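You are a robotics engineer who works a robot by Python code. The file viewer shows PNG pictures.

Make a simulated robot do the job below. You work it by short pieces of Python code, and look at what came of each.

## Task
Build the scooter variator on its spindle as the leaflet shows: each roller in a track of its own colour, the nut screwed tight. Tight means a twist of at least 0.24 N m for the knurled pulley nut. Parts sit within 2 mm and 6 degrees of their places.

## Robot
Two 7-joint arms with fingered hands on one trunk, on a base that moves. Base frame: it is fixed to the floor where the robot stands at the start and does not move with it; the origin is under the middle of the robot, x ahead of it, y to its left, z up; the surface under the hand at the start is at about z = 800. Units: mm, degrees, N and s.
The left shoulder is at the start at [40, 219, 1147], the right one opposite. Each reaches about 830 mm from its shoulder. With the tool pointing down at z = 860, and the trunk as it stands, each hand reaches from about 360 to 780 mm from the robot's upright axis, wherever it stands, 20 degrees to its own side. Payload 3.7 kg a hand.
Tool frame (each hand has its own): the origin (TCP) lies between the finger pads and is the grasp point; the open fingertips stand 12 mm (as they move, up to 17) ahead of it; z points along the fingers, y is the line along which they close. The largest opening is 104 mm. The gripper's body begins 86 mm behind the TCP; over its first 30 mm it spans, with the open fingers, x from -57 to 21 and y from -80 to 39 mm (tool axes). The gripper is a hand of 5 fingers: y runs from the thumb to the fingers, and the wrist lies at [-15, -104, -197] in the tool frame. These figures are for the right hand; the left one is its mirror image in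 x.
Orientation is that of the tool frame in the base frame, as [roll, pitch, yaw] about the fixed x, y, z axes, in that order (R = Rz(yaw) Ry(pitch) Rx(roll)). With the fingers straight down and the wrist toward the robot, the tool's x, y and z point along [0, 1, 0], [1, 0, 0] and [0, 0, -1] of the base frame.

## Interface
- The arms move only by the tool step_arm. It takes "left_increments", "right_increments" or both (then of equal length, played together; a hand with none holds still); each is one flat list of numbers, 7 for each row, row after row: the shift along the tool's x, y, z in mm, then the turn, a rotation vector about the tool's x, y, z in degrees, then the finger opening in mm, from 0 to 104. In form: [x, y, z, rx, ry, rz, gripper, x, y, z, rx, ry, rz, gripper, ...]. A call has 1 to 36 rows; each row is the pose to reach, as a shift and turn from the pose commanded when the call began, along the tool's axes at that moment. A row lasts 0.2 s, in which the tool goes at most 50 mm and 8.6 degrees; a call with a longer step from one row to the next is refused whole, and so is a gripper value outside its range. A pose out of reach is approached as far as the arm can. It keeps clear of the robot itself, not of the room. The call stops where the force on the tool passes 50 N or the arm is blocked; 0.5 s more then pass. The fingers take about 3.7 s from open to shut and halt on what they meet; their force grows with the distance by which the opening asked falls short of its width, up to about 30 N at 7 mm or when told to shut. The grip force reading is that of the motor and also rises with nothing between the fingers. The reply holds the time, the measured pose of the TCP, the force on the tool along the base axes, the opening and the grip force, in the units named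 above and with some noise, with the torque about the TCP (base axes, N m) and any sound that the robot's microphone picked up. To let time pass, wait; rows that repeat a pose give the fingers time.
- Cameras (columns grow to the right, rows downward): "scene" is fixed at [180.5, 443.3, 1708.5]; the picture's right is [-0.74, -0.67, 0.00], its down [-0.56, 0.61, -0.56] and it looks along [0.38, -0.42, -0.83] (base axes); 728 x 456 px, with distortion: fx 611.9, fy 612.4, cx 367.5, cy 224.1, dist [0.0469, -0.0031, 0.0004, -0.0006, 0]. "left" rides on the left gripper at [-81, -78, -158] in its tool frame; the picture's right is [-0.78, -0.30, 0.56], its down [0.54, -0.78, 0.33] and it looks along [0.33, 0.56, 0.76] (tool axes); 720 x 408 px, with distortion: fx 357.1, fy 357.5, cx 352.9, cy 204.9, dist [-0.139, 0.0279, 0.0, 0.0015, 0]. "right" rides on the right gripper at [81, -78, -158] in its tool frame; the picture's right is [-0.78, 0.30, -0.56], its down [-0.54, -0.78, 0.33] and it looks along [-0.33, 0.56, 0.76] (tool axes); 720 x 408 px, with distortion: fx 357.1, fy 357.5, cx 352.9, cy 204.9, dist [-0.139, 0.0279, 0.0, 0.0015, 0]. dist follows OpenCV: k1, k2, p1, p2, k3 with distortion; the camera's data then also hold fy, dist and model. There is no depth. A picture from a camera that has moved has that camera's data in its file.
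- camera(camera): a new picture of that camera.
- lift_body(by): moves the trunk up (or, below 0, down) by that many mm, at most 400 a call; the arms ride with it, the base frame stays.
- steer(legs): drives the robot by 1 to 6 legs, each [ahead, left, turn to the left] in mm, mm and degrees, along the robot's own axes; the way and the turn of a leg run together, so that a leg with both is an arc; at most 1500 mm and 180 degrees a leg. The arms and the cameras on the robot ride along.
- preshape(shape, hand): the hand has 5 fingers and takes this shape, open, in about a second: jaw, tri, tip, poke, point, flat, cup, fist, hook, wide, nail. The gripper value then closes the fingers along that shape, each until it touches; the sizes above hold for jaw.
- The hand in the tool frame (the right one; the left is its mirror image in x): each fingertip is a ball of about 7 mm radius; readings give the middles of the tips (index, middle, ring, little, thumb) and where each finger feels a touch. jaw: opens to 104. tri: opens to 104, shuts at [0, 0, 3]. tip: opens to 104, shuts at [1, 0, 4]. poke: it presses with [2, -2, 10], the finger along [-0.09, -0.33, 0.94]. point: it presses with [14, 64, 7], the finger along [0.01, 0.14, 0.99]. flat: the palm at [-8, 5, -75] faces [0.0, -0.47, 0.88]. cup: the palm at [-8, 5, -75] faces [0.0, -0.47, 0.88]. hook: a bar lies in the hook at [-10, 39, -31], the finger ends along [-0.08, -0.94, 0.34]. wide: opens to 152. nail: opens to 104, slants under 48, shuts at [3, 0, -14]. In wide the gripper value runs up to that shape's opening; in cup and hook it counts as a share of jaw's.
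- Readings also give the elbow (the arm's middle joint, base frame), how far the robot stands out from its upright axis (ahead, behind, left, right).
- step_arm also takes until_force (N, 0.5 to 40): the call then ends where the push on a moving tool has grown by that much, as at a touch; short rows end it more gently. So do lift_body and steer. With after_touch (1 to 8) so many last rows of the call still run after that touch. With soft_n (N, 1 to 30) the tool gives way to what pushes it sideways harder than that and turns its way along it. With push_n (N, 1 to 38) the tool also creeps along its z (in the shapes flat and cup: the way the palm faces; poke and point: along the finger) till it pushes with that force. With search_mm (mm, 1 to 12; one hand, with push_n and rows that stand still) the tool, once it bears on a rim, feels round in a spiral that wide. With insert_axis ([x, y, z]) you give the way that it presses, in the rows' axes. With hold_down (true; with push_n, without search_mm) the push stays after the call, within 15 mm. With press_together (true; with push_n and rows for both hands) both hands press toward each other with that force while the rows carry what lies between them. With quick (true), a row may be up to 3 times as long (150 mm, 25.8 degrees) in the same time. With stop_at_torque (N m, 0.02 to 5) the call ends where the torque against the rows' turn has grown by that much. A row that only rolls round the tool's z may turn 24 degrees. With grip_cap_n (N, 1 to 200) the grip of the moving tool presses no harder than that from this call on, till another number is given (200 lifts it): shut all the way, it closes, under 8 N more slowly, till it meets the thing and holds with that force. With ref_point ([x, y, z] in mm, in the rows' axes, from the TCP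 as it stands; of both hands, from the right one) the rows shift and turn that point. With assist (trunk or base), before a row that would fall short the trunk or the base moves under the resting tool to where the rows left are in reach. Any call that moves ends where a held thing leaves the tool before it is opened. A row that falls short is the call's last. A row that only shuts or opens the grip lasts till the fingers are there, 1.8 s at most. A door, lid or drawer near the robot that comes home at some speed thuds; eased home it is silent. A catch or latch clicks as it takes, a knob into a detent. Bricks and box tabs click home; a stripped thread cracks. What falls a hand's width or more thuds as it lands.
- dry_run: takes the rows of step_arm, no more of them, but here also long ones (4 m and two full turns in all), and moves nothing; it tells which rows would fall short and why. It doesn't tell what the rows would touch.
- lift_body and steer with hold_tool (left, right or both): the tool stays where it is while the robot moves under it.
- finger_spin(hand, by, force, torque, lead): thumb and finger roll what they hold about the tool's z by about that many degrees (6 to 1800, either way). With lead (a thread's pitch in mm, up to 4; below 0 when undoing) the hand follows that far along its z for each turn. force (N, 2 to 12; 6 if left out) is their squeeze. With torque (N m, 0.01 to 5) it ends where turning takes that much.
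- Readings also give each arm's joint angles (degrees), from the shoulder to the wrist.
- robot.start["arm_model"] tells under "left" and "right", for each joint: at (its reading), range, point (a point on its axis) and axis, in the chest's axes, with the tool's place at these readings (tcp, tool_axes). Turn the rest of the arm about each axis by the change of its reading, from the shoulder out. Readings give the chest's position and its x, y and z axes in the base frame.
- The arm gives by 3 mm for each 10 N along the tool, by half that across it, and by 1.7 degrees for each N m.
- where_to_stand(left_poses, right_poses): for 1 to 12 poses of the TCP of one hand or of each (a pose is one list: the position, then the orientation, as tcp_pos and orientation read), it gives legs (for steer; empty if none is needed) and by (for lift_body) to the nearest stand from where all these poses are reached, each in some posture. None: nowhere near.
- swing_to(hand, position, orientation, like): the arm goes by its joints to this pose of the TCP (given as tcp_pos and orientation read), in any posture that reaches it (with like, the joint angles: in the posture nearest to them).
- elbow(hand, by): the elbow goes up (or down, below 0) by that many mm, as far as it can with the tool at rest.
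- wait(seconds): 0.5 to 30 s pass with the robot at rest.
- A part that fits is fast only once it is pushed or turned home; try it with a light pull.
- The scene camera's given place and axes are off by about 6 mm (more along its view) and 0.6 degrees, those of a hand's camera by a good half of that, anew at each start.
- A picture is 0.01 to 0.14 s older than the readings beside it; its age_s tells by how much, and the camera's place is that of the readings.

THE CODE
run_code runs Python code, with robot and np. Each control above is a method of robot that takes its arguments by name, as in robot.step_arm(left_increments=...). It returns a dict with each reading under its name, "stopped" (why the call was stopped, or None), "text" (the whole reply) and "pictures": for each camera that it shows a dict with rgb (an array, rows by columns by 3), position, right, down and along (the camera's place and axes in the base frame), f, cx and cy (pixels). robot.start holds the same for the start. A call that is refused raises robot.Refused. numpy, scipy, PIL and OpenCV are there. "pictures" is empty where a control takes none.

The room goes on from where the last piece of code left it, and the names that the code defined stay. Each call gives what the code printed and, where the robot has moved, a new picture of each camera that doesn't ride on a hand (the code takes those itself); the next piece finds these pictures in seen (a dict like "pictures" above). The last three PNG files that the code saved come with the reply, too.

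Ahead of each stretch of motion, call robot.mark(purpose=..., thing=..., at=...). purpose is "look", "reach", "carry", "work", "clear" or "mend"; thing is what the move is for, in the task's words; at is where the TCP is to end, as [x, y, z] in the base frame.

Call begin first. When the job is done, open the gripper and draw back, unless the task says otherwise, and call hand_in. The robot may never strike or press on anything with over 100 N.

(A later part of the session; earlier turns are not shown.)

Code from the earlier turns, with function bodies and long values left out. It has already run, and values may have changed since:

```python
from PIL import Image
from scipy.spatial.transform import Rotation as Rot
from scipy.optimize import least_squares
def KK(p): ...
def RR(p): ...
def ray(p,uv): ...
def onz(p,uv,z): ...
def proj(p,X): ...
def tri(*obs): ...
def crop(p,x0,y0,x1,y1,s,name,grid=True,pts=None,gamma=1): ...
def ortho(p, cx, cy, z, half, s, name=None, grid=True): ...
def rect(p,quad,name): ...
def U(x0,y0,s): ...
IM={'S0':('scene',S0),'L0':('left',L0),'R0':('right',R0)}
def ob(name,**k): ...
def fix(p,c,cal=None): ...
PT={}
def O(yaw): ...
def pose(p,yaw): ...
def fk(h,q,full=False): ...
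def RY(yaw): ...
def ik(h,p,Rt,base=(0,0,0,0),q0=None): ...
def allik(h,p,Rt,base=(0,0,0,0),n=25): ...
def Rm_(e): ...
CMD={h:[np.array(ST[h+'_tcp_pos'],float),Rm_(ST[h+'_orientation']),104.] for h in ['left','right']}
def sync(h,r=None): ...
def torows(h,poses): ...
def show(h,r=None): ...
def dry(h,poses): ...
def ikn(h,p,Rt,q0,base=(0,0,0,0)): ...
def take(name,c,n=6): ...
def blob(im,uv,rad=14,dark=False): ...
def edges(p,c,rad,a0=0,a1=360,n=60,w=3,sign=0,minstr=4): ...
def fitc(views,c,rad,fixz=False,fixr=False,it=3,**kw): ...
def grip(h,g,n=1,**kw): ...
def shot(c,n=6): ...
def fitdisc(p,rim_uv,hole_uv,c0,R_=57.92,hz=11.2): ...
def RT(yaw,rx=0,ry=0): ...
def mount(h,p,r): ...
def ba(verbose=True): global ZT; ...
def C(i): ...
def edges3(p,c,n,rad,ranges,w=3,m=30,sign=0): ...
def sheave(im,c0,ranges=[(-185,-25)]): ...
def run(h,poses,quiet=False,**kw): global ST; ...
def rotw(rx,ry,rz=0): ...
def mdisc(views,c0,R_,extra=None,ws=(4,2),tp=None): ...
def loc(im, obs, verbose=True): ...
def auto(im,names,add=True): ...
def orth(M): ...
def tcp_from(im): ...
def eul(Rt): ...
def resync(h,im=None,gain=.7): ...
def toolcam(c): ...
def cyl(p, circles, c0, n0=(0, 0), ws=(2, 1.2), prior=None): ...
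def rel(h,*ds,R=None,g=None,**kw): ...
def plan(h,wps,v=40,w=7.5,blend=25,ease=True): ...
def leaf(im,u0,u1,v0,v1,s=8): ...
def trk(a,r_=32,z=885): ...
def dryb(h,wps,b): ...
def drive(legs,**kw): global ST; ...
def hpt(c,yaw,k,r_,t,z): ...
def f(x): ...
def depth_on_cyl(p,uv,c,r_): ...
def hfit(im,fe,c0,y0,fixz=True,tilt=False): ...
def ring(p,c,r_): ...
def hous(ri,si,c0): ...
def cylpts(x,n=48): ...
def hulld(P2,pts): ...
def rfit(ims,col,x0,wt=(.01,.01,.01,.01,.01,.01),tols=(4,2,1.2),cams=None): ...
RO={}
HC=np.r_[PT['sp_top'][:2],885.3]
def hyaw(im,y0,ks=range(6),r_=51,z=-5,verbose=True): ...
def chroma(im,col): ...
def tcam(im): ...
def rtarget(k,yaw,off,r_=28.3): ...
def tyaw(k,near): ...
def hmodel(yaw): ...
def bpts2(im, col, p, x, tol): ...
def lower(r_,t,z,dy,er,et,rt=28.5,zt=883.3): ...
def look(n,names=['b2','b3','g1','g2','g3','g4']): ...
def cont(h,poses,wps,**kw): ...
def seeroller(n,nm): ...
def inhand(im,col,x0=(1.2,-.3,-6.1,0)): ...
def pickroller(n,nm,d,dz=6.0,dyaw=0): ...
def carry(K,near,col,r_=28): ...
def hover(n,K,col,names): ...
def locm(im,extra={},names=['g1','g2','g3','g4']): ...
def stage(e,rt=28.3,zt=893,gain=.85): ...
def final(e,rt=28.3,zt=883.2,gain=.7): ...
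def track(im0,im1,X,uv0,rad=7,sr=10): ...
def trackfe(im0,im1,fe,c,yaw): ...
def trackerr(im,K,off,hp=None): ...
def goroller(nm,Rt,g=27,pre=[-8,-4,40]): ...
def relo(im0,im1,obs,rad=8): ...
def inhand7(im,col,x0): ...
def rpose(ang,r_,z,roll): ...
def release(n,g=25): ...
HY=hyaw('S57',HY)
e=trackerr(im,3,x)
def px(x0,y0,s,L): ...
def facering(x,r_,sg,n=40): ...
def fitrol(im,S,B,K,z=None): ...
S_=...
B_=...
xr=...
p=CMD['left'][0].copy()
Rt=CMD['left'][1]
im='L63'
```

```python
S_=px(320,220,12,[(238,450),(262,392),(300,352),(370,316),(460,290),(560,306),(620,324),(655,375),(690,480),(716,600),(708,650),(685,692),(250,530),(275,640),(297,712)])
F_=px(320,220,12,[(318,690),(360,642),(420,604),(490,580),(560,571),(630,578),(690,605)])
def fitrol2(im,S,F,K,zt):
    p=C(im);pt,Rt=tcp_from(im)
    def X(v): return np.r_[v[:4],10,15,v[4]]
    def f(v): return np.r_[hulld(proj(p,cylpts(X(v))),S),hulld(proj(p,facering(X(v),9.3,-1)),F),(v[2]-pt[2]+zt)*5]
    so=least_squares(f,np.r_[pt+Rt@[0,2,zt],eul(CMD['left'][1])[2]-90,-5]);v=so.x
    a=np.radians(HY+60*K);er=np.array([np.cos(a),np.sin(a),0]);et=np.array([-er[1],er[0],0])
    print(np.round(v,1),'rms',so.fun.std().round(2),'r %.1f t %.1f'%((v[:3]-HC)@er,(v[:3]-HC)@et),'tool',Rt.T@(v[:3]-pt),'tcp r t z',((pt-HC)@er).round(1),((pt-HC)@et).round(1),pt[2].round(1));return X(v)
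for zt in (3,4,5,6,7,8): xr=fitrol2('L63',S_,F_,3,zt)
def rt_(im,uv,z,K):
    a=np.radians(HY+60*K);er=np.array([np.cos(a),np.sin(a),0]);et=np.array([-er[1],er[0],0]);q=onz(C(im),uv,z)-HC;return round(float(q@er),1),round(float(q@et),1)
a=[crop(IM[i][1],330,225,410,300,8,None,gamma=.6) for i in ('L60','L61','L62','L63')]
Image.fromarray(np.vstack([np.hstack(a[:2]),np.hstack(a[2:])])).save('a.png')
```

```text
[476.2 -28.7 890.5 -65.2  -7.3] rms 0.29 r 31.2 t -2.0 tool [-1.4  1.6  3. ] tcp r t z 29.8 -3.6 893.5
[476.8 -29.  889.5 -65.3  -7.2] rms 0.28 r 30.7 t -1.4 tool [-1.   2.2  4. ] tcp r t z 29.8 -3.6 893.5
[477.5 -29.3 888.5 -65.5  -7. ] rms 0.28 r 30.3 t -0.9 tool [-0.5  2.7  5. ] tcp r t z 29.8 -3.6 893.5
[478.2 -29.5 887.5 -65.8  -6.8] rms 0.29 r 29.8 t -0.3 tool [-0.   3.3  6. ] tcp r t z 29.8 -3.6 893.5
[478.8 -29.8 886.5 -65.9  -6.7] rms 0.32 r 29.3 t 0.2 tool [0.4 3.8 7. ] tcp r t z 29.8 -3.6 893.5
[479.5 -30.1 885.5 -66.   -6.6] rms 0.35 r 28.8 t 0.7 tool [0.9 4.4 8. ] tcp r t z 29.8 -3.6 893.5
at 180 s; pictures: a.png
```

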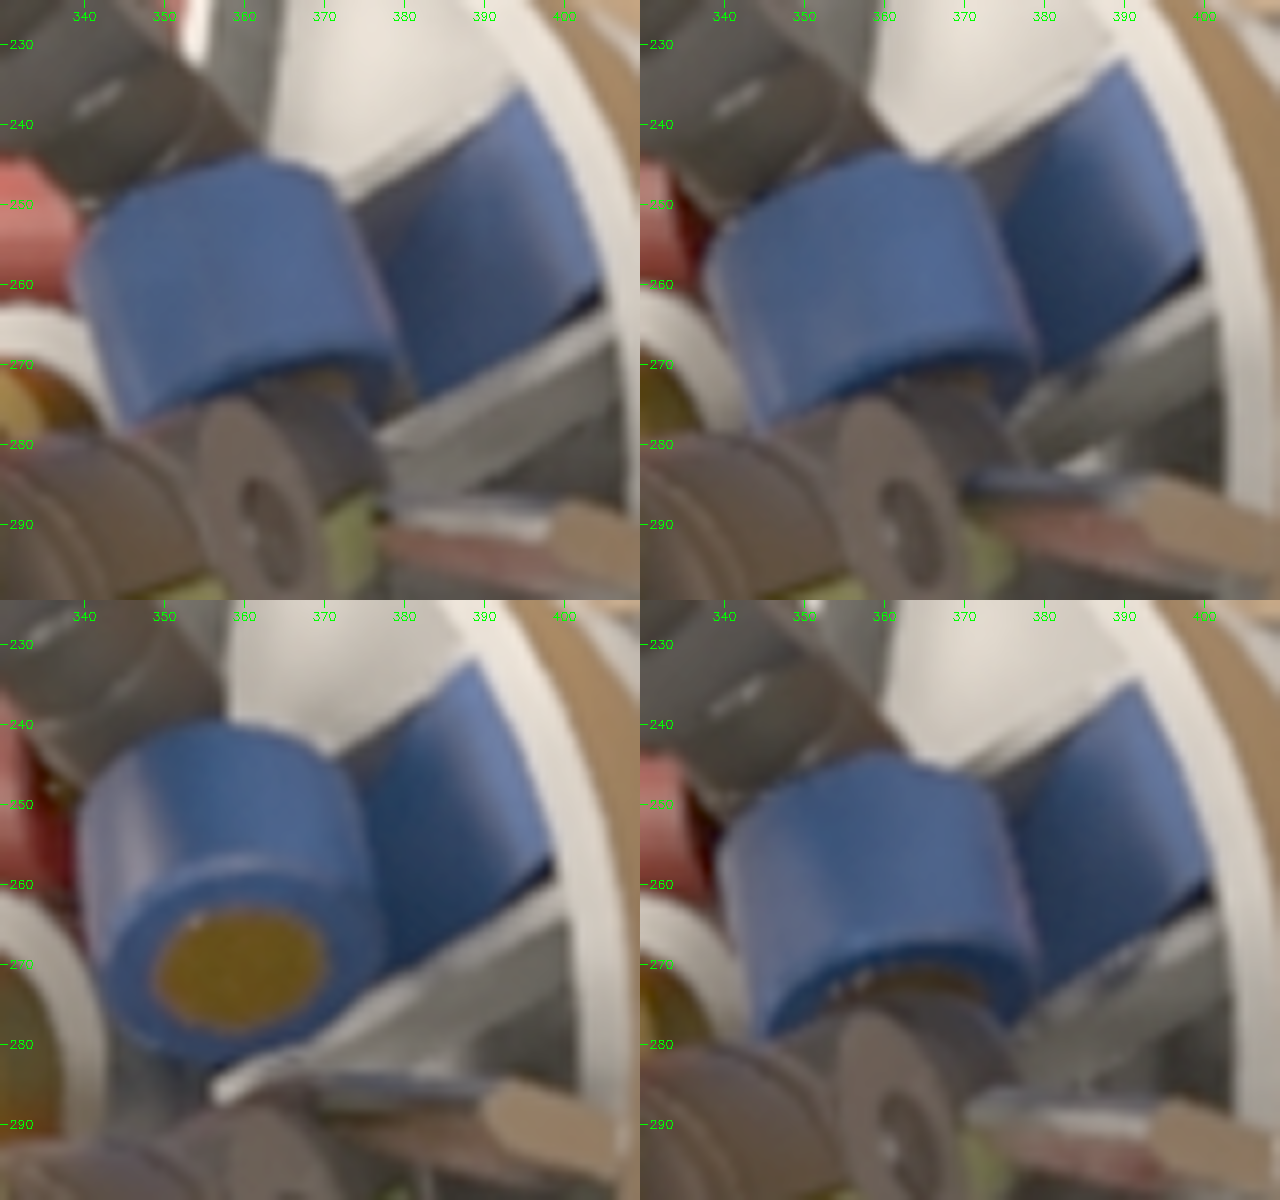

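```python
er,et=e[4],e[5];p=CMD['left'][0].copy();Rt=CMD['left'][1]
run('left',[(p+2.1*et+[0,0,.8],Rt,0),(p+2.1*et+[0,0,.3],Rt,0),(p+2.1*et+[0,0,-2],Rt,0),(p+2.0*et+[0,0,-4.6],Rt,0)],until_force=2.5)
im='L64';take(im,'left');locm(im,names=['b2','b3','g1','g2'])
crop(IM[im][1],320,220,410,300,12,'a.png',gamma=.65,pts=proj(C(im),hmodel(HY)));pt=tcp_from(im)[0];print(pt,CMD['left'][0],(pt-HC)@er,(pt-HC)@et)
```

```text
t 181.3 stopped: None
  left pos [478.9, -29.2, 889.4] ori [179.8, 0.0, 27.1] F [0.5, -0.2, -0.9] T [-0.01, 0.01, -0.03] w 10.9 gf 8.3
  tips [[-0.6, 13.0, 4.0], [7.5, -2.1, -59.0], [25.2, -4.9, -64.8], [37.6, -6.0, -69.6], [-0.2, -12.5, 2.9]] q [92.4, 29.5, -104.2, 122.1, 60.4, -47.3, 41.8]
  > left_touch: [[-0.8, 7.0, 3.5], -, -, -, [-1.5, -7.9, 3.7]]
  > left joints allow a turn about the tool's z of: [200.0, -130.0]
L64 err [-0.36, 1.05, -0.72, 0.06, 0.04, -0.02] res {'b2': [-0.1, 0.0], 'b3': [0.3, 0.2], 'g1': [-0.1, -0.1], 'g2': [-0.2, 0.0]}
[478.1 -28.9 890.2] [477.1 -30.4 889.7] 29.55489799134787 -0.9129055375762201
at 181 s; pictures: scene, a.png
```

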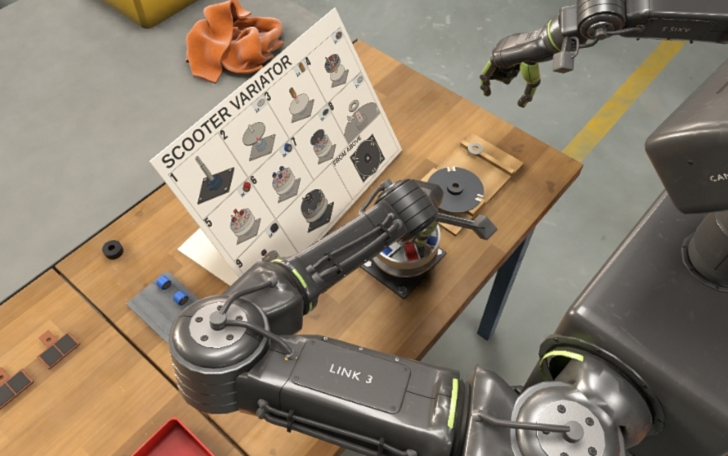

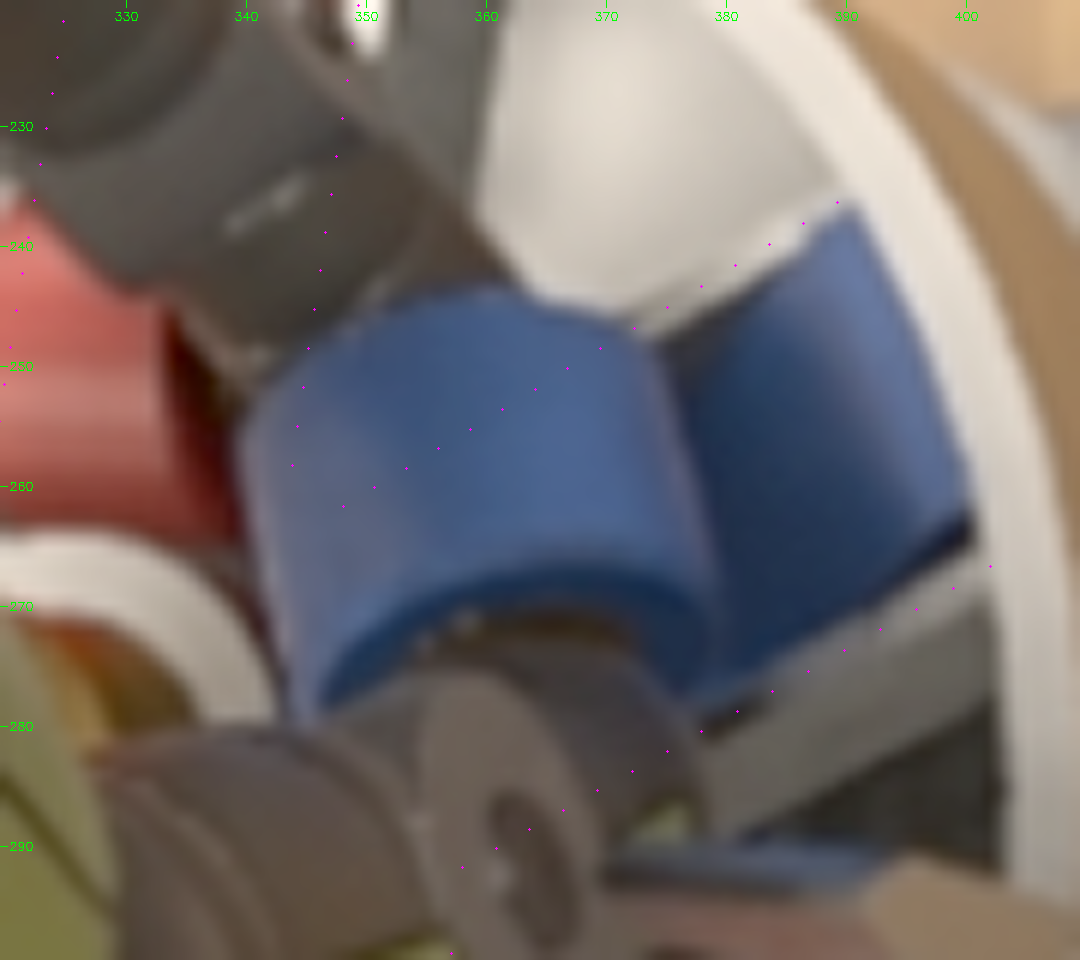

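```python
release(65,23)
```

```text
t 182.6 stopped: None
  left pos [478.9, -29.1, 889.4] ori [179.8, 0.0, 27.1] F [0.6, -0.2, -0.4] T [-0.01, -0.01, 0.03] w 22.7 gf 0.0
  tips [[-0.4, 18.9, 4.1], [9.0, -4.2, -49.6], [25.2, -6.0, -57.7], [36.9, -9.0, -63.7], [0.4, -18.3, 3.2]] q [92.4, 29.5, -104.2, 122.1, 60.4, -47.3, 41.8]
  > left_mean force: [0.27, -0.13, -0.02]
  > left_touch: [-, -, -, -, [-0.3, -22.3, 5.2]]
  > right_mean force: [-0.31, -0.01, 0.24]
  > left joints allow a turn about the tool's z of: [200.0, -130.0]
at 183 s; pictures: scene, a.png
```

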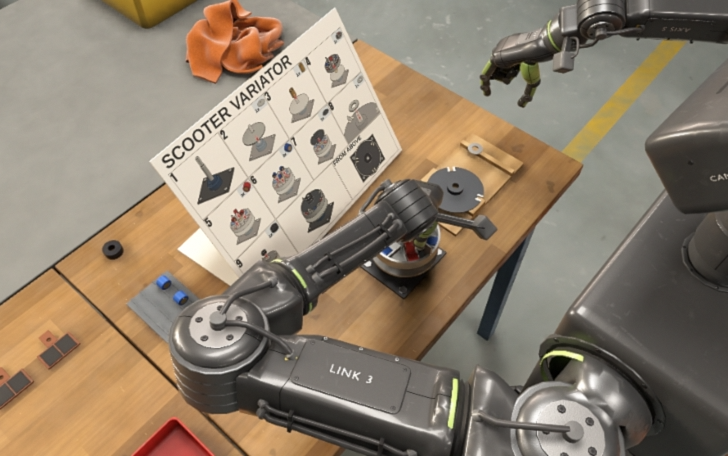

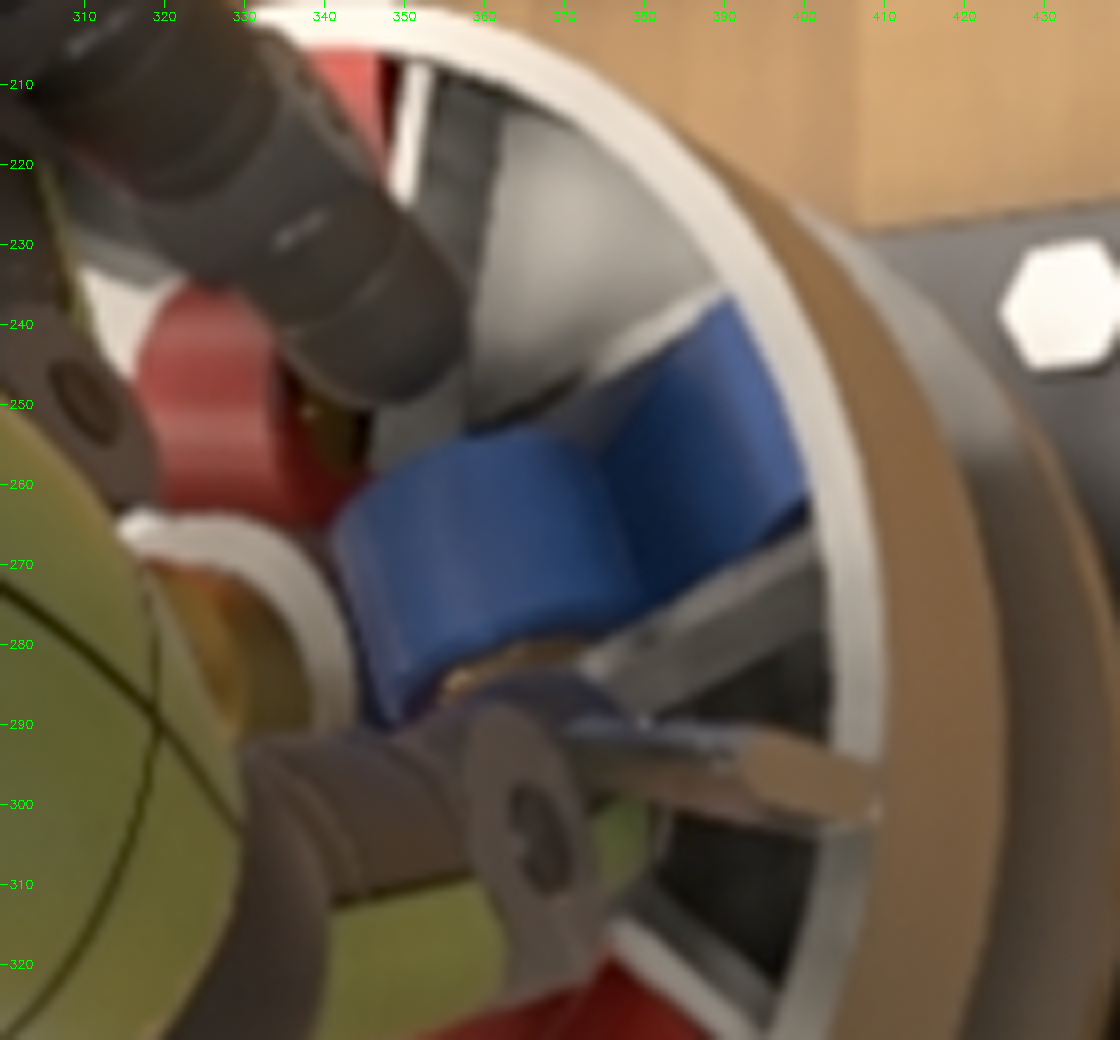

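```python
print(RO)
goroller('b2',RY(92),26)
x,d=seeroller(66,'b2');HY=hyaw('S66',HY);show('left')
```

```text
{'r1': array([676.6, 287.7, 816.5,   7.9,  10. ,  15. ]), 'r2': array([701.6, 311.8, 816.2, -16.6,  10. ,  15. ]), 'r3': array([733.9, 332.5, 814.8,   2. ,  10. ,  15. ]), 'b1': array([680.4, 333.5, 815.6,   2. ,  10. ,  15. ]), 'b2': array([724.3, 289.4, 816.3,   2.2,  10. ,  15. ]), 'b3': array([769.3, 291. , 813.6,   2.1,  10. ,  15. ])}
t 186.4 stopped: None
  left pos [722.3, 288.3, 843.1] ori [-179.7, -0.2, 91.8] F [0.3, 0.2, 0.3] T [0.0, 0.01, 0.01] w 24.6 gf 0.0
  tips [[-0.1, 20.4, 4.3], [8.7, -3.7, -47.1], [25.2, -6.5, -56.0], [36.8, -9.1, -61.8], [-0.2, -21.1, 3.1]] q [88.3, 48.5, -106.7, 83.4, 60.5, -45.2, 53.2]
  > left joints allow a turn about the tool's z of: [80.0, -110.0]
roller b [724.4, 291.4, 815.2, 2.4, 10.0, 15.0] mad 0.22 [88]
roller in tool [ 1.5  2.8 28.7] tcp [721.6 289.7 843.9] [722.2 288.3 842. ]
hyaw S66 {0: (25.6, 18.0), 1: (25.3, 18.6), 2: (25.5, 15.0), 3: (26.6, 19.6), 4: (26.3, 17.0), 5: (26.1, 19.8)} 25.98
t 186.4 stopped: None
  left pos [722.3, 288.3, 843.1] ori [-179.7, -0.2, 91.8] F [0.3, 0.2, 0.3] T [0.0, 0.01, 0.01] w 24.6 gf 0.0
  tips [[-0.1, 20.4, 4.3], [8.7, -3.7, -47.1], [25.2, -6.5, -56.0], [36.8, -9.1, -61.8], [-0.2, -21.1, 3.1]] q [88.3, 48.5, -106.7, 83.4, 60.5, -45.2, 53.2]
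  > left joints allow a turn about the tool's z of: [80.0, -110.0]
at 186 s; pictures: scene, a.png
```

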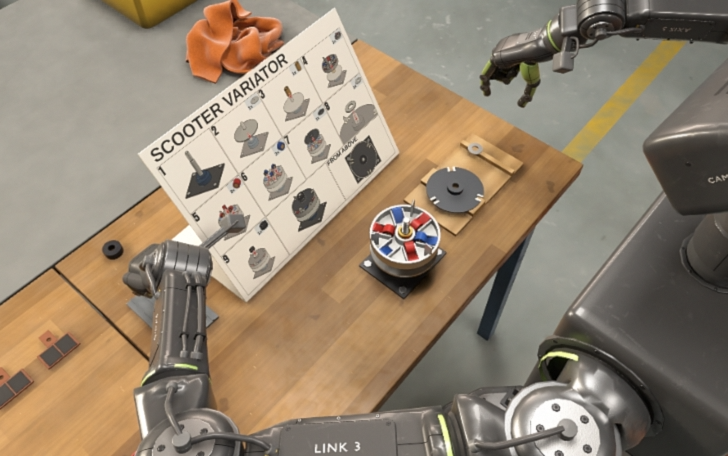

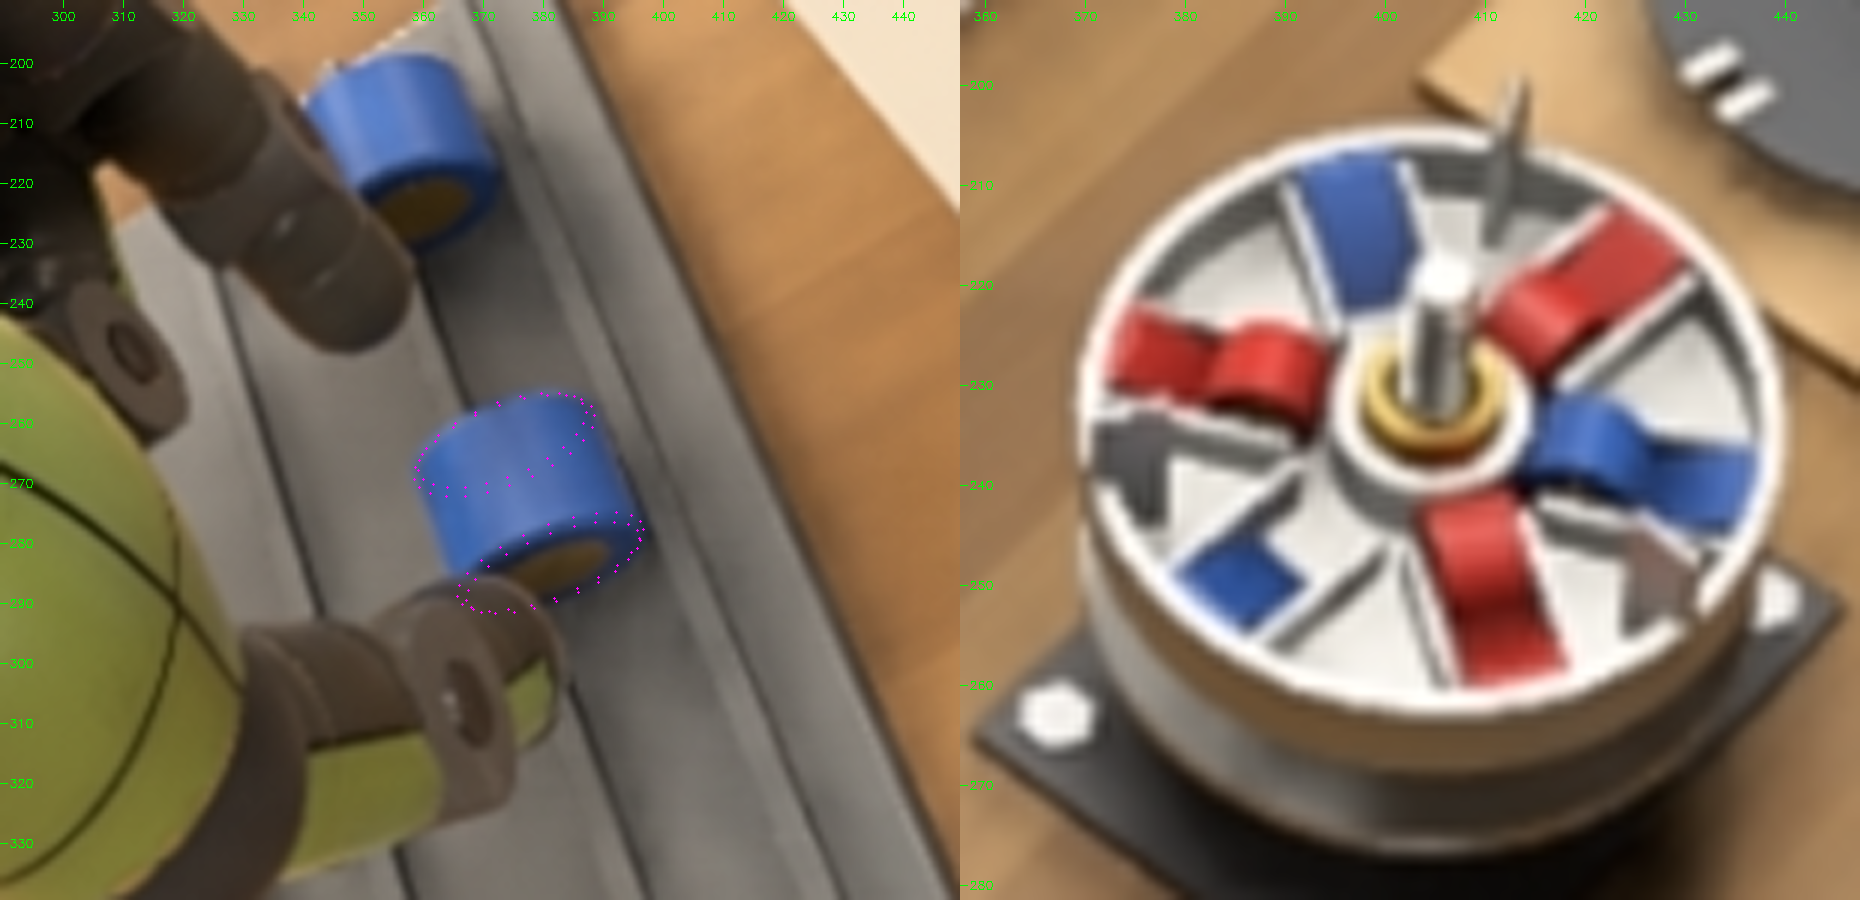

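```python
a=[crop(IM[i][1],120,0,420,320,3,None) for i in ('S57','S66')]
Image.fromarray(np.hstack(a)).save('a.png');crop(IM['L66'][1],0,0,720,408,2,'b.png')
print({k:np.round(v,1).tolist() for k,v in PT.items()}); print([k for k in IM if k[0]=='S'])
```

```text
{'b1': [543.1, 33.4, 807.7], 'b2': [464.9, 31.7, 807.7], 'b3': [467.0, -66.6, 807.7], 'b4': [545.1, -64.8, 807.7], 'board1': [586.1, -114.9, 807.2], 'foot': [813.0, 232.1, 803.3], 'g1': [541.4, -143.5, 821.6], 'g2': [531.3, -141.0, 821.5], 'g3': [562.5, -217.3, 821.7], 'g4': [555.5, -224.6, 821.7], 'hous': [749.4, -307.2, 831.5], 'leafL': [622.2, 210.2, 803.7], 'leafR': [667.5, -206.7, 805.6], 'm1': [658.2, 267.7, 803.5], 'm2': [658.1, 350.7, 801.5], 'm3': [788.4, 353.4, 805.1], 'm4': [790.3, 270.2, 804.3], 'nine': [666.3, 201.0, 878.8], 'nut': [893.1, 307.0, 813.5], 'plate': [524.8, -187.9, 830.3], 'seat': [505.0, -16.6, 829.0], 'sleeve': [481.2, 295.4, 836.4], 'sp_top': [505.0, -16.6, 920.7], 't_c': [621.1, -225.9, 799.6], 't_s1': [551.9, 286.9, 799.7], 't_s2': [502.2, 339.3, 799.7], 't_s3': [582.8, 94.5, 799.7], 't_stain': [542.0, 357.6, 799.7], 'c1': [553.7, 43.9, 803.6], 'c2': [454.4, 41.5, 803.0], 'nine2': [660.4, 156.0, 863.8], 'sh': [501.7, 148.6, 824.9], 'f1': [766.4, -361.3, 848.8], 'h30': [506.4, -21.1, 959.0], 'washer': [556.4, -293.5, 820.4]}
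['S0', 'S1', 'S2', 'S5', 'S10', 'S11', 'S12', 'S13', 'S16', 'S19', 'S26', 'S30', 'S31', 'S32', 'S33', 'S38', 'S42', 'S47', 'S48', 'S53', 'S54', 'S57', 'S62', 'S66']
at 186 s; pictures: a.png, b.png
```

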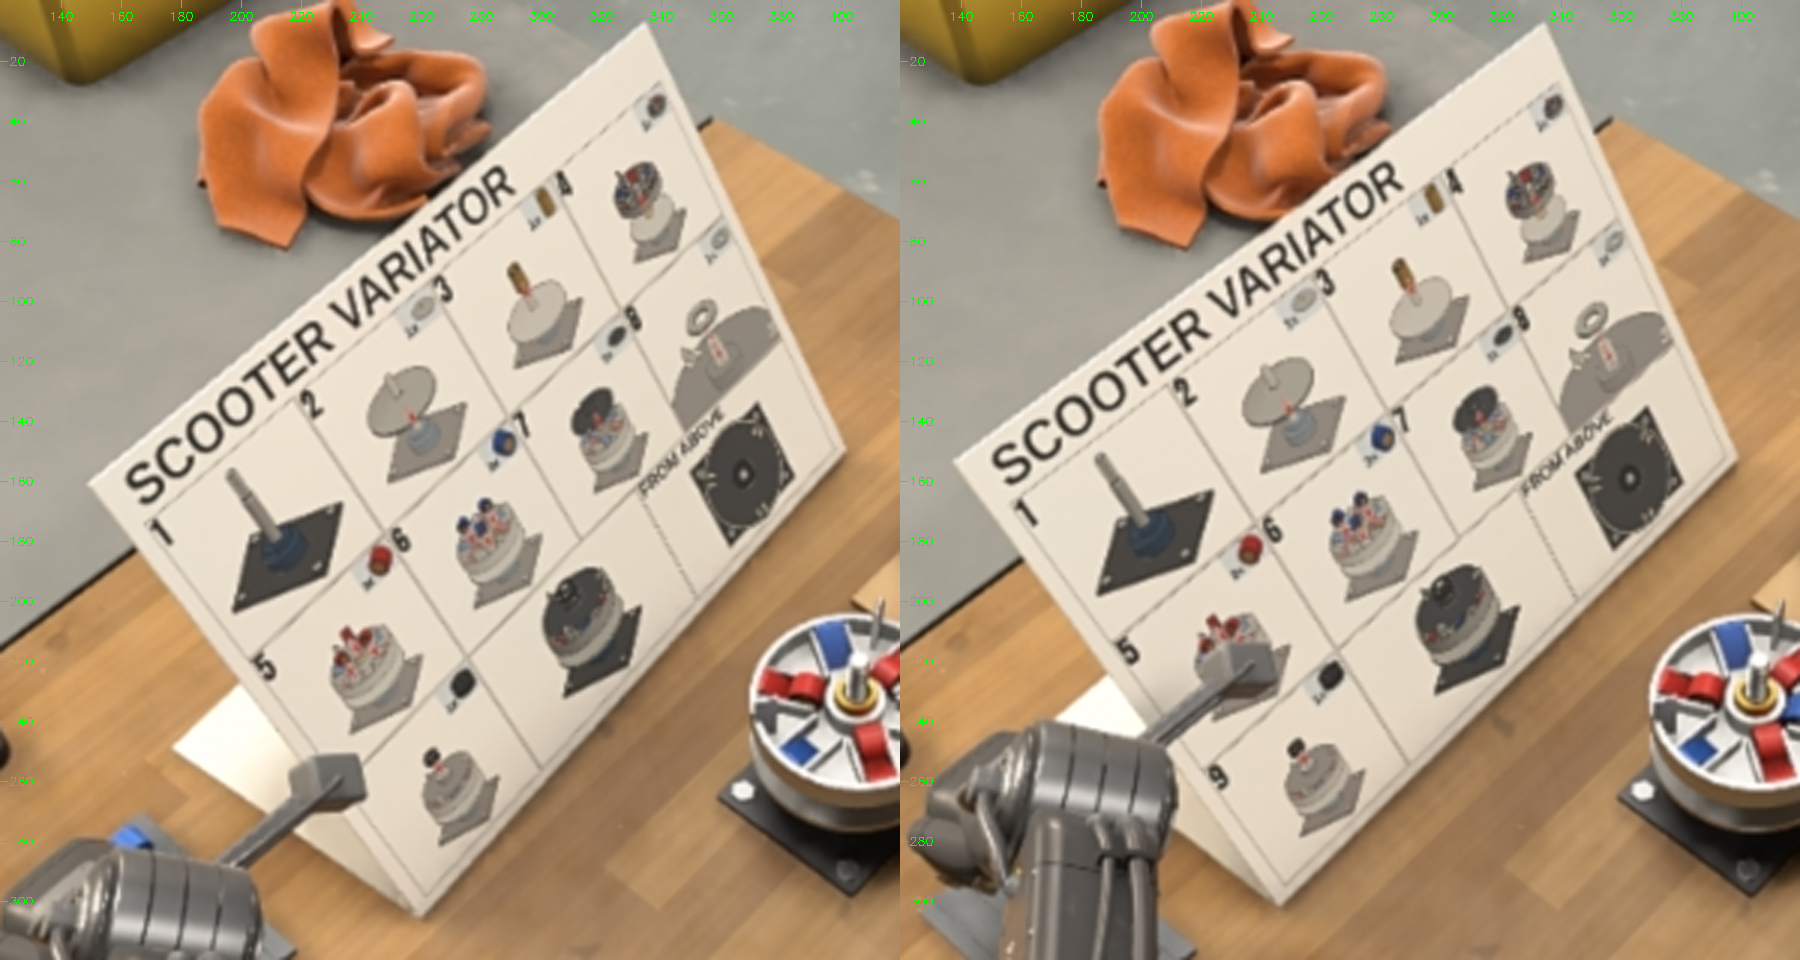

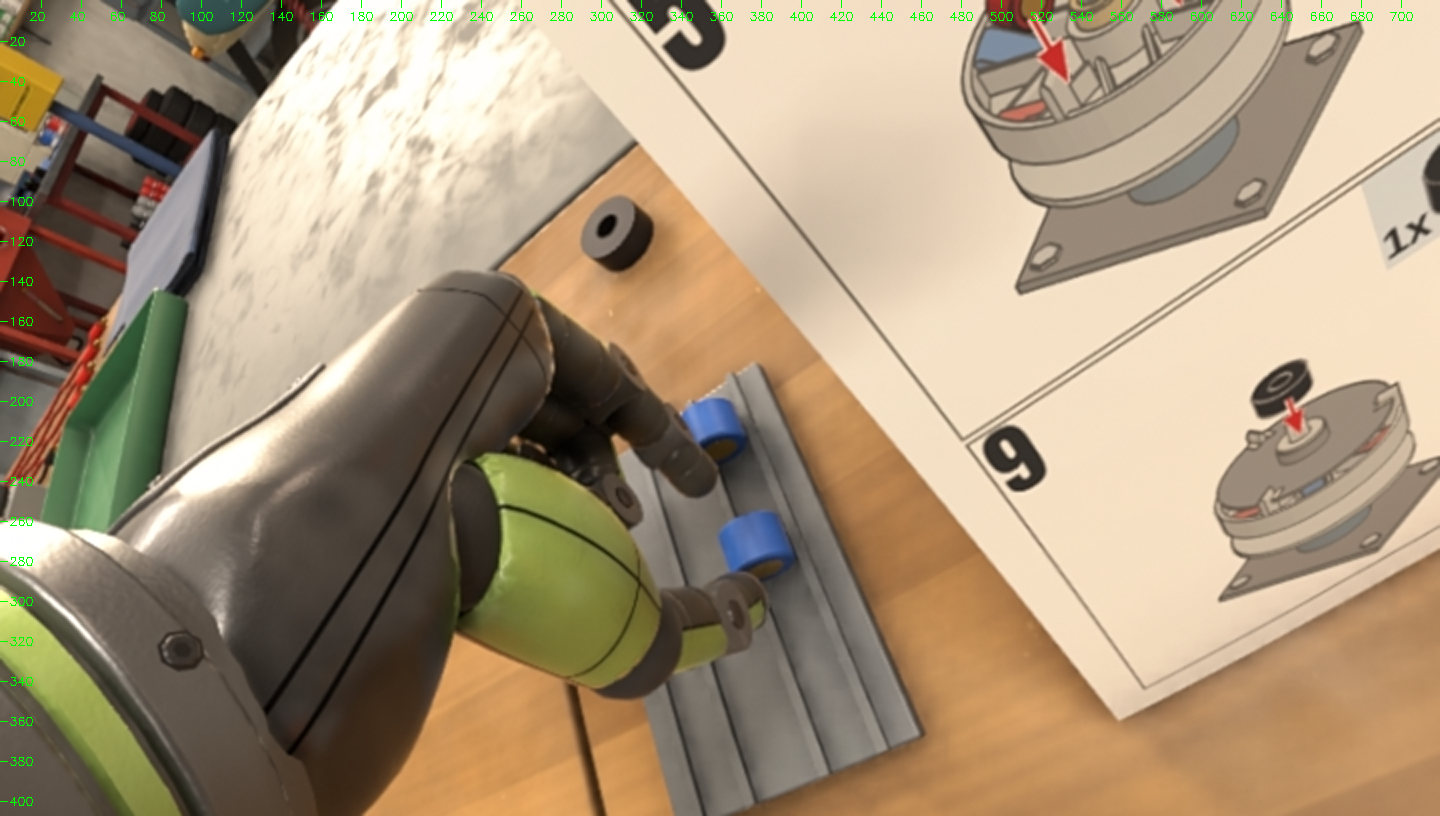

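```python
LF0=np.array([[624,210,802],[670,-207,805],[826,-196,1060],[774,226,1063.]])
u0=px(120,0,3,[(421,917),(846,450),(645,22),(88,484)]);u1=px(120,0,3,[(381,907),(838,457),(646,22),(53,461)])
A=np.array([onz(C('S57'),u,z) for u,z in zip(u0,LF0[:,2])]);B=np.array([onz(C('S66'),u,z) for u,z in zip(u1,LF0[:,2])])
print(A,B,B-A,(B-A).mean(0),np.degrees(np.arctan2(*(B[0]-B[1])[1::-1])-np.arctan2(*(A[0]-A[1])[1::-1])))
LF=LF0+(B-A);print(onz(C('L66'),[560,360],802),LF)
def handpts(h,g=26):
    P=[[0,g/2+7,4,8],[0,g/2+22,-20,10],[0,g/2+28,-50,12],[0,25,-90,16],[0,-g/2-7,3,9],[0,-g/2-25,-25,12],[0,-45,-60,20],[-20,30,-45,14],[-45,25,-55,14],[-45,10,-90,16],[-15,-20,-110,42],[-15,-60,-150,45],[-15,-104,-197,50],[81,-78,-158,22],[87,-88,-172,24]]
    P=np.array(P,float)
    if h=='left':P[:,0]*=-1
    return P
def clear(h,poses):
    o=LF[0];e1=LF[1]-LF[0];e2=LF[3]-LF[0];P=handpts(h);out=[];prev=CMD[h]
    for ps in poses:
        best=(1e9,)
        for t in (.25,.5,.75,1):
            p=np.array(prev[0])*(1-t)+np.array(ps[0])*t;Rt=orth(prev[1]*(1-t)+ps[1]*t);Q=p+P[:,:3]@Rt.T
            ab=np.clip(np.linalg.lstsq(np.c_[e1,e2],(Q-o).T,rcond=None)[0].T,0,1);dd=np.linalg.norm(Q-o-ab@np.array([e1,e2]),axis=1)-P[:,3]
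            best=min(best,(int(dd.min()),int(dd.argmin())))
        out.append(best);prev=ps
    return out
sv=CMD['left'];CMD['left']=[np.array([477.,-30,890]),RY(27),23];tg=sv[0]
ps=plan('left',[([477,-30,952],None,None),([575,130,945],RY(59.5),None),(tg+[-8,-4,40],RY(92),None),(tg,RY(92),None)],v=40,w=8,blend=26)
LFn=LF;LF=LF0;print('last path vs old place',clear('left',ps));LF=LFn;print('vs new',clear('left',ps));CMD['left']=sv
for ry in (0,-10,-15,-20,20): print(ry,clear('left',[([768,291,821],RT(92,0,ry),26)]*2)[1],RT(92,0,ry)[:,2])
```

```text
[[ 623.6  209.7  802. ]
 [ 668.  -207.2  805. ]
 [ 823.8 -197.  1060. ]
 [ 774.9  226.4 1063. ]] [[ 644.7  220.3  802. ]
 [ 667.9 -199.1  805. ]
 [ 823.4 -197.4 1060. ]
 [ 798.3  228.6 1063. ]] [[21.1 10.5 -0. ]
 [-0.   8.2  0. ]
 [-0.4 -0.4  0. ]
 [23.4  2.2  0. ]] [11.   5.1  0. ] -2.8990757919065695
[643.4 221.8 802. ] [[ 645.1  220.5  802. ]
 [ 670.  -198.8  805. ]
 [ 825.6 -196.4 1060. ]
 [ 797.4  228.2 1063. ]]
last path vs old place [(163, 8), (172, 8), (181, 8), (161, 8), (140, 8), (120, 8), (101, 8), (77, 8), (46, 1), (16, 1), (-6, 1), (-1, 2), (24, 3), (40, 10), (41, 10), (41, 10)]
vs new [(172, 8), (181, 8), (191, 8), (172, 8), (153, 8), (135, 8), (117, 8), (93, 1), (64, 1), (34, 1), (5, 1), (1, 1), (24, 2), (41, 3), (40, 10), (40, 10)]
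0 (26, 13) [ 0.  0. -1.]
-10 (33, 13) [ 0.  -0.2 -1. ]
-15 (40, 13) [ 0.  -0.3 -1. ]
-20 (49, 13) [ 0.  -0.3 -0.9]
20 (-6, 11) [-0.   0.3 -0.9]
at 186 s; pictures: none, as the robot has not moved
```

```python
robot.mark(purpose='reach',thing='blue roller',at=[722,289,821])
Rt=CMD['left'][1];OFF=pickroller(67,'b2',Rt@[.6,2.0,28.7],dz=7.5);print(OFF)
```

```text
t 189.6 stopped: None
  left pos [723.5, 292.0, 821.8] ori [-179.8, -0.2, 91.8] F [0.3, 0.3, 0.4] T [-0.02, 0.01, -0.02] w 12.8 gf 7.9
  tips [[-0.8, 11.9, 3.8], [8.6, -3.1, -55.5], [24.8, -7.4, -62.9], [36.2, -7.5, -68.7], [-0.2, -13.2, 3.2]] q [86.5, 47.5, -108.2, 81.3, 59.2, -42.3, 54.5]
  > left_mean force: [-0.03, -0.02, -0.12]
  > left_touch: [[-0.8, 7.8, 3.4], -, -, -, [-0.4, -7.4, 2.9]]
  > right_mean force: [-0.01, -0.07, -0.13]
  > left joints allow a turn about the tool's z of: [20.0, -110.0]
in hand [ 2.7 -1.3 -6.3 -6.8] 78 24
[ 2.7 -1.3 -6.3 -6.8 10.  15. ]
at 190 s; pictures: scene, a.png
```

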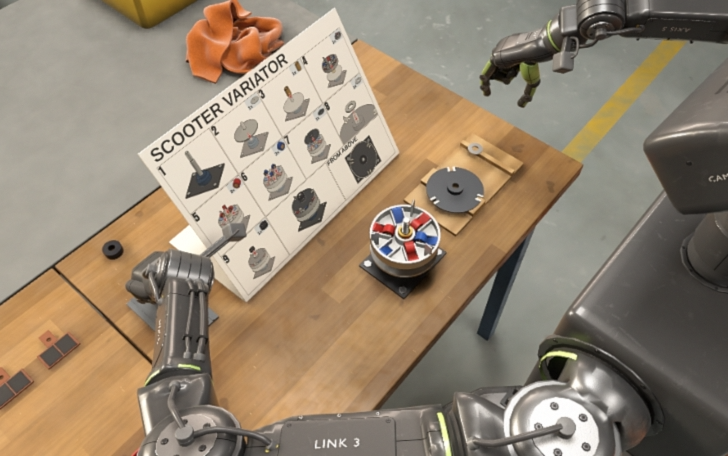

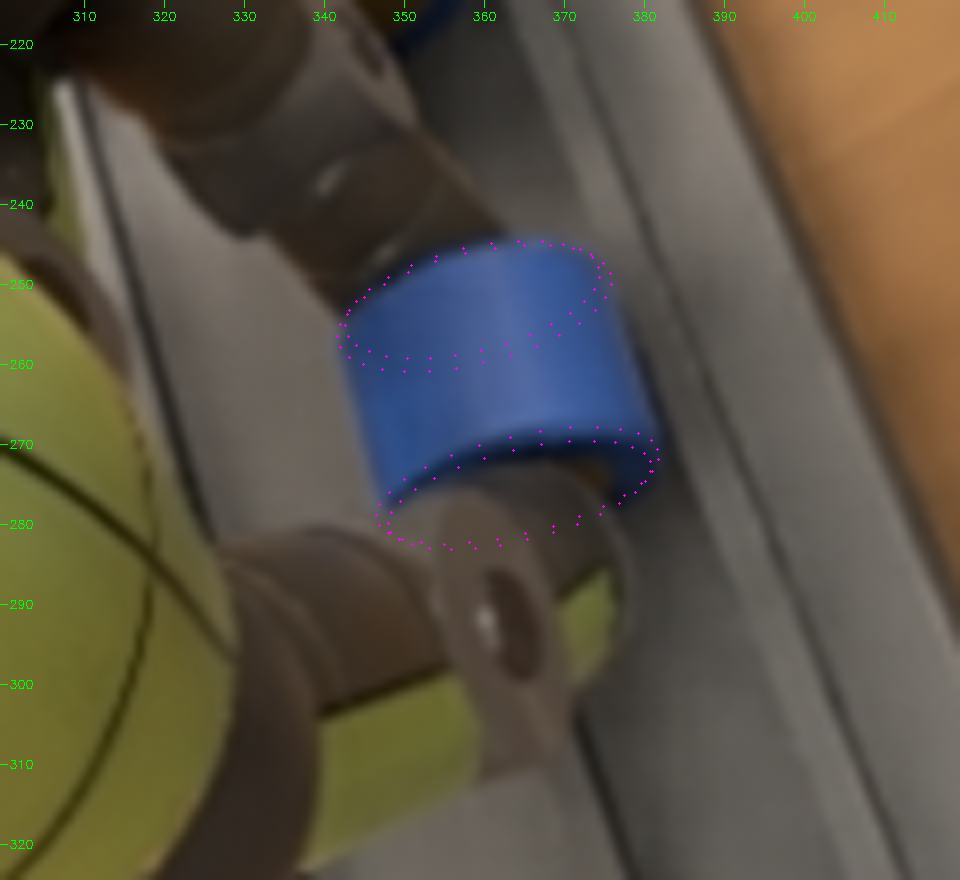

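```python
def normoff(x,y0=1.7):
    x=np.array(x,float);k=x[0]-y0;x[0]=y0;x[1]-=k;x[2]+=2.03*k;return x
def carry(K,near,col,r_=28,zt=913):
    p,Rt=rtarget(K,tyaw(K,near),OFF,r_);c=CMD['left'][0].copy();R0_=CMD['left'][1]
    from scipy.spatial.transform import Slerp
    sl=Slerp([0,1],Rot.from_matrix([R0_,Rt]))
    robot.mark(purpose='carry',thing=col+' roller',at=[float(p[0]),float(p[1]),890])
    ps=plan('left',[(c+[-6,3,42],None,None),([625,262,915],sl(.25).as_matrix(),None),([555,125,954],sl(.62).as_matrix(),None),([p[0],p[1],954],Rt,None),([p[0],p[1],zt],Rt,None)],v=38,w=8,blend=22)
    t=robot.dry_run(left_increments=torows('left',ps))['text'];cl=clear('left',ps);print(cl)
    if 'every row' not in t or min(cl)[0]<22: print(t);return False
    run('left',ps);return True
def hover(n,K,col,names):
    im='L%d'%n;take(im,'left');locm(im,names=names);x,pp=inhand(im,col);hyaw(im,HY);x=normoff(x);x[3]=OFF[3];e=trackerr(im,K,x)
    crop(IM[im][1],0,0,720,408,1.5,'b.png',False)
    crop(IM[im][1],280,170,490,390,6,'a.png',pts=np.r_[pp,proj(C(im),hmodel(HY))]);return e
OFF=normoff(OFF);OFF[3]=-3
if carry(5,-34,'blue',29.5,908):
    e=hover(68,5,'b',['b1','b2','b3','b4','g1','g2','g3','g4'])
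```

```text
[(39, 10), (42, 10), (44, 3), (33, 2), (32, 1), (36, 1), (52, 1), (67, 0), (75, 8), (89, 8), (104, 8), (119, 8), (132, 8), (139, 8), (147, 8), (155, 8), (161, 4), (161, 4), (149, 4), (144, 4), (142, 4)]
t 194.2 stopped: None
  left pos [535.7, -31.9, 907.5] ori [-179.9, -0.1, -30.9] F [0.1, -1.0, 0.5] T [0.01, -0.02, 0.01] w 12.1 gf 8.5
  tips [[-0.8, 11.9, 3.8], [9.4, -1.8, -58.3], [25.2, -3.8, -64.3], [36.9, -5.5, -70.5], [-1.2, -13.2, 2.7]] q [87.2, 19.7, -92.8, 84.4, 120.5, -66.9, -64.2]
  > left_touch: [[-1.5, 7.9, 4.4], -, -, -, [-0.5, -7.4, 3.1]]
  > left joints allow a turn about the tool's z of: [120.0, -210.0]
L68 err [-0.29, -0.6, 1.14, -0.07, -0.05, 0.0] res {'b3': [-1.1, -1.6], 'b4': [-0.7, 3.3], 'g1': [2.8, -0.4], 'g2': [1.4, 4.2], 'g3': [0.5, -2.2], 'g4': [-0.4, 0.3]}
in hand [ 2.5 -1.3 -6.1 -2.3] 70 24
hyaw L68 {2: (31.1, 19.0), 3: (28.5, 19.0), 4: (23.4, 18.8), 5: (12.2, 8.4)} 27.666666666666668
roller r 30.9 t -0.6 z 904.1 dyaw 0.1
at 194 s; pictures: scene, b.png, a.png
```

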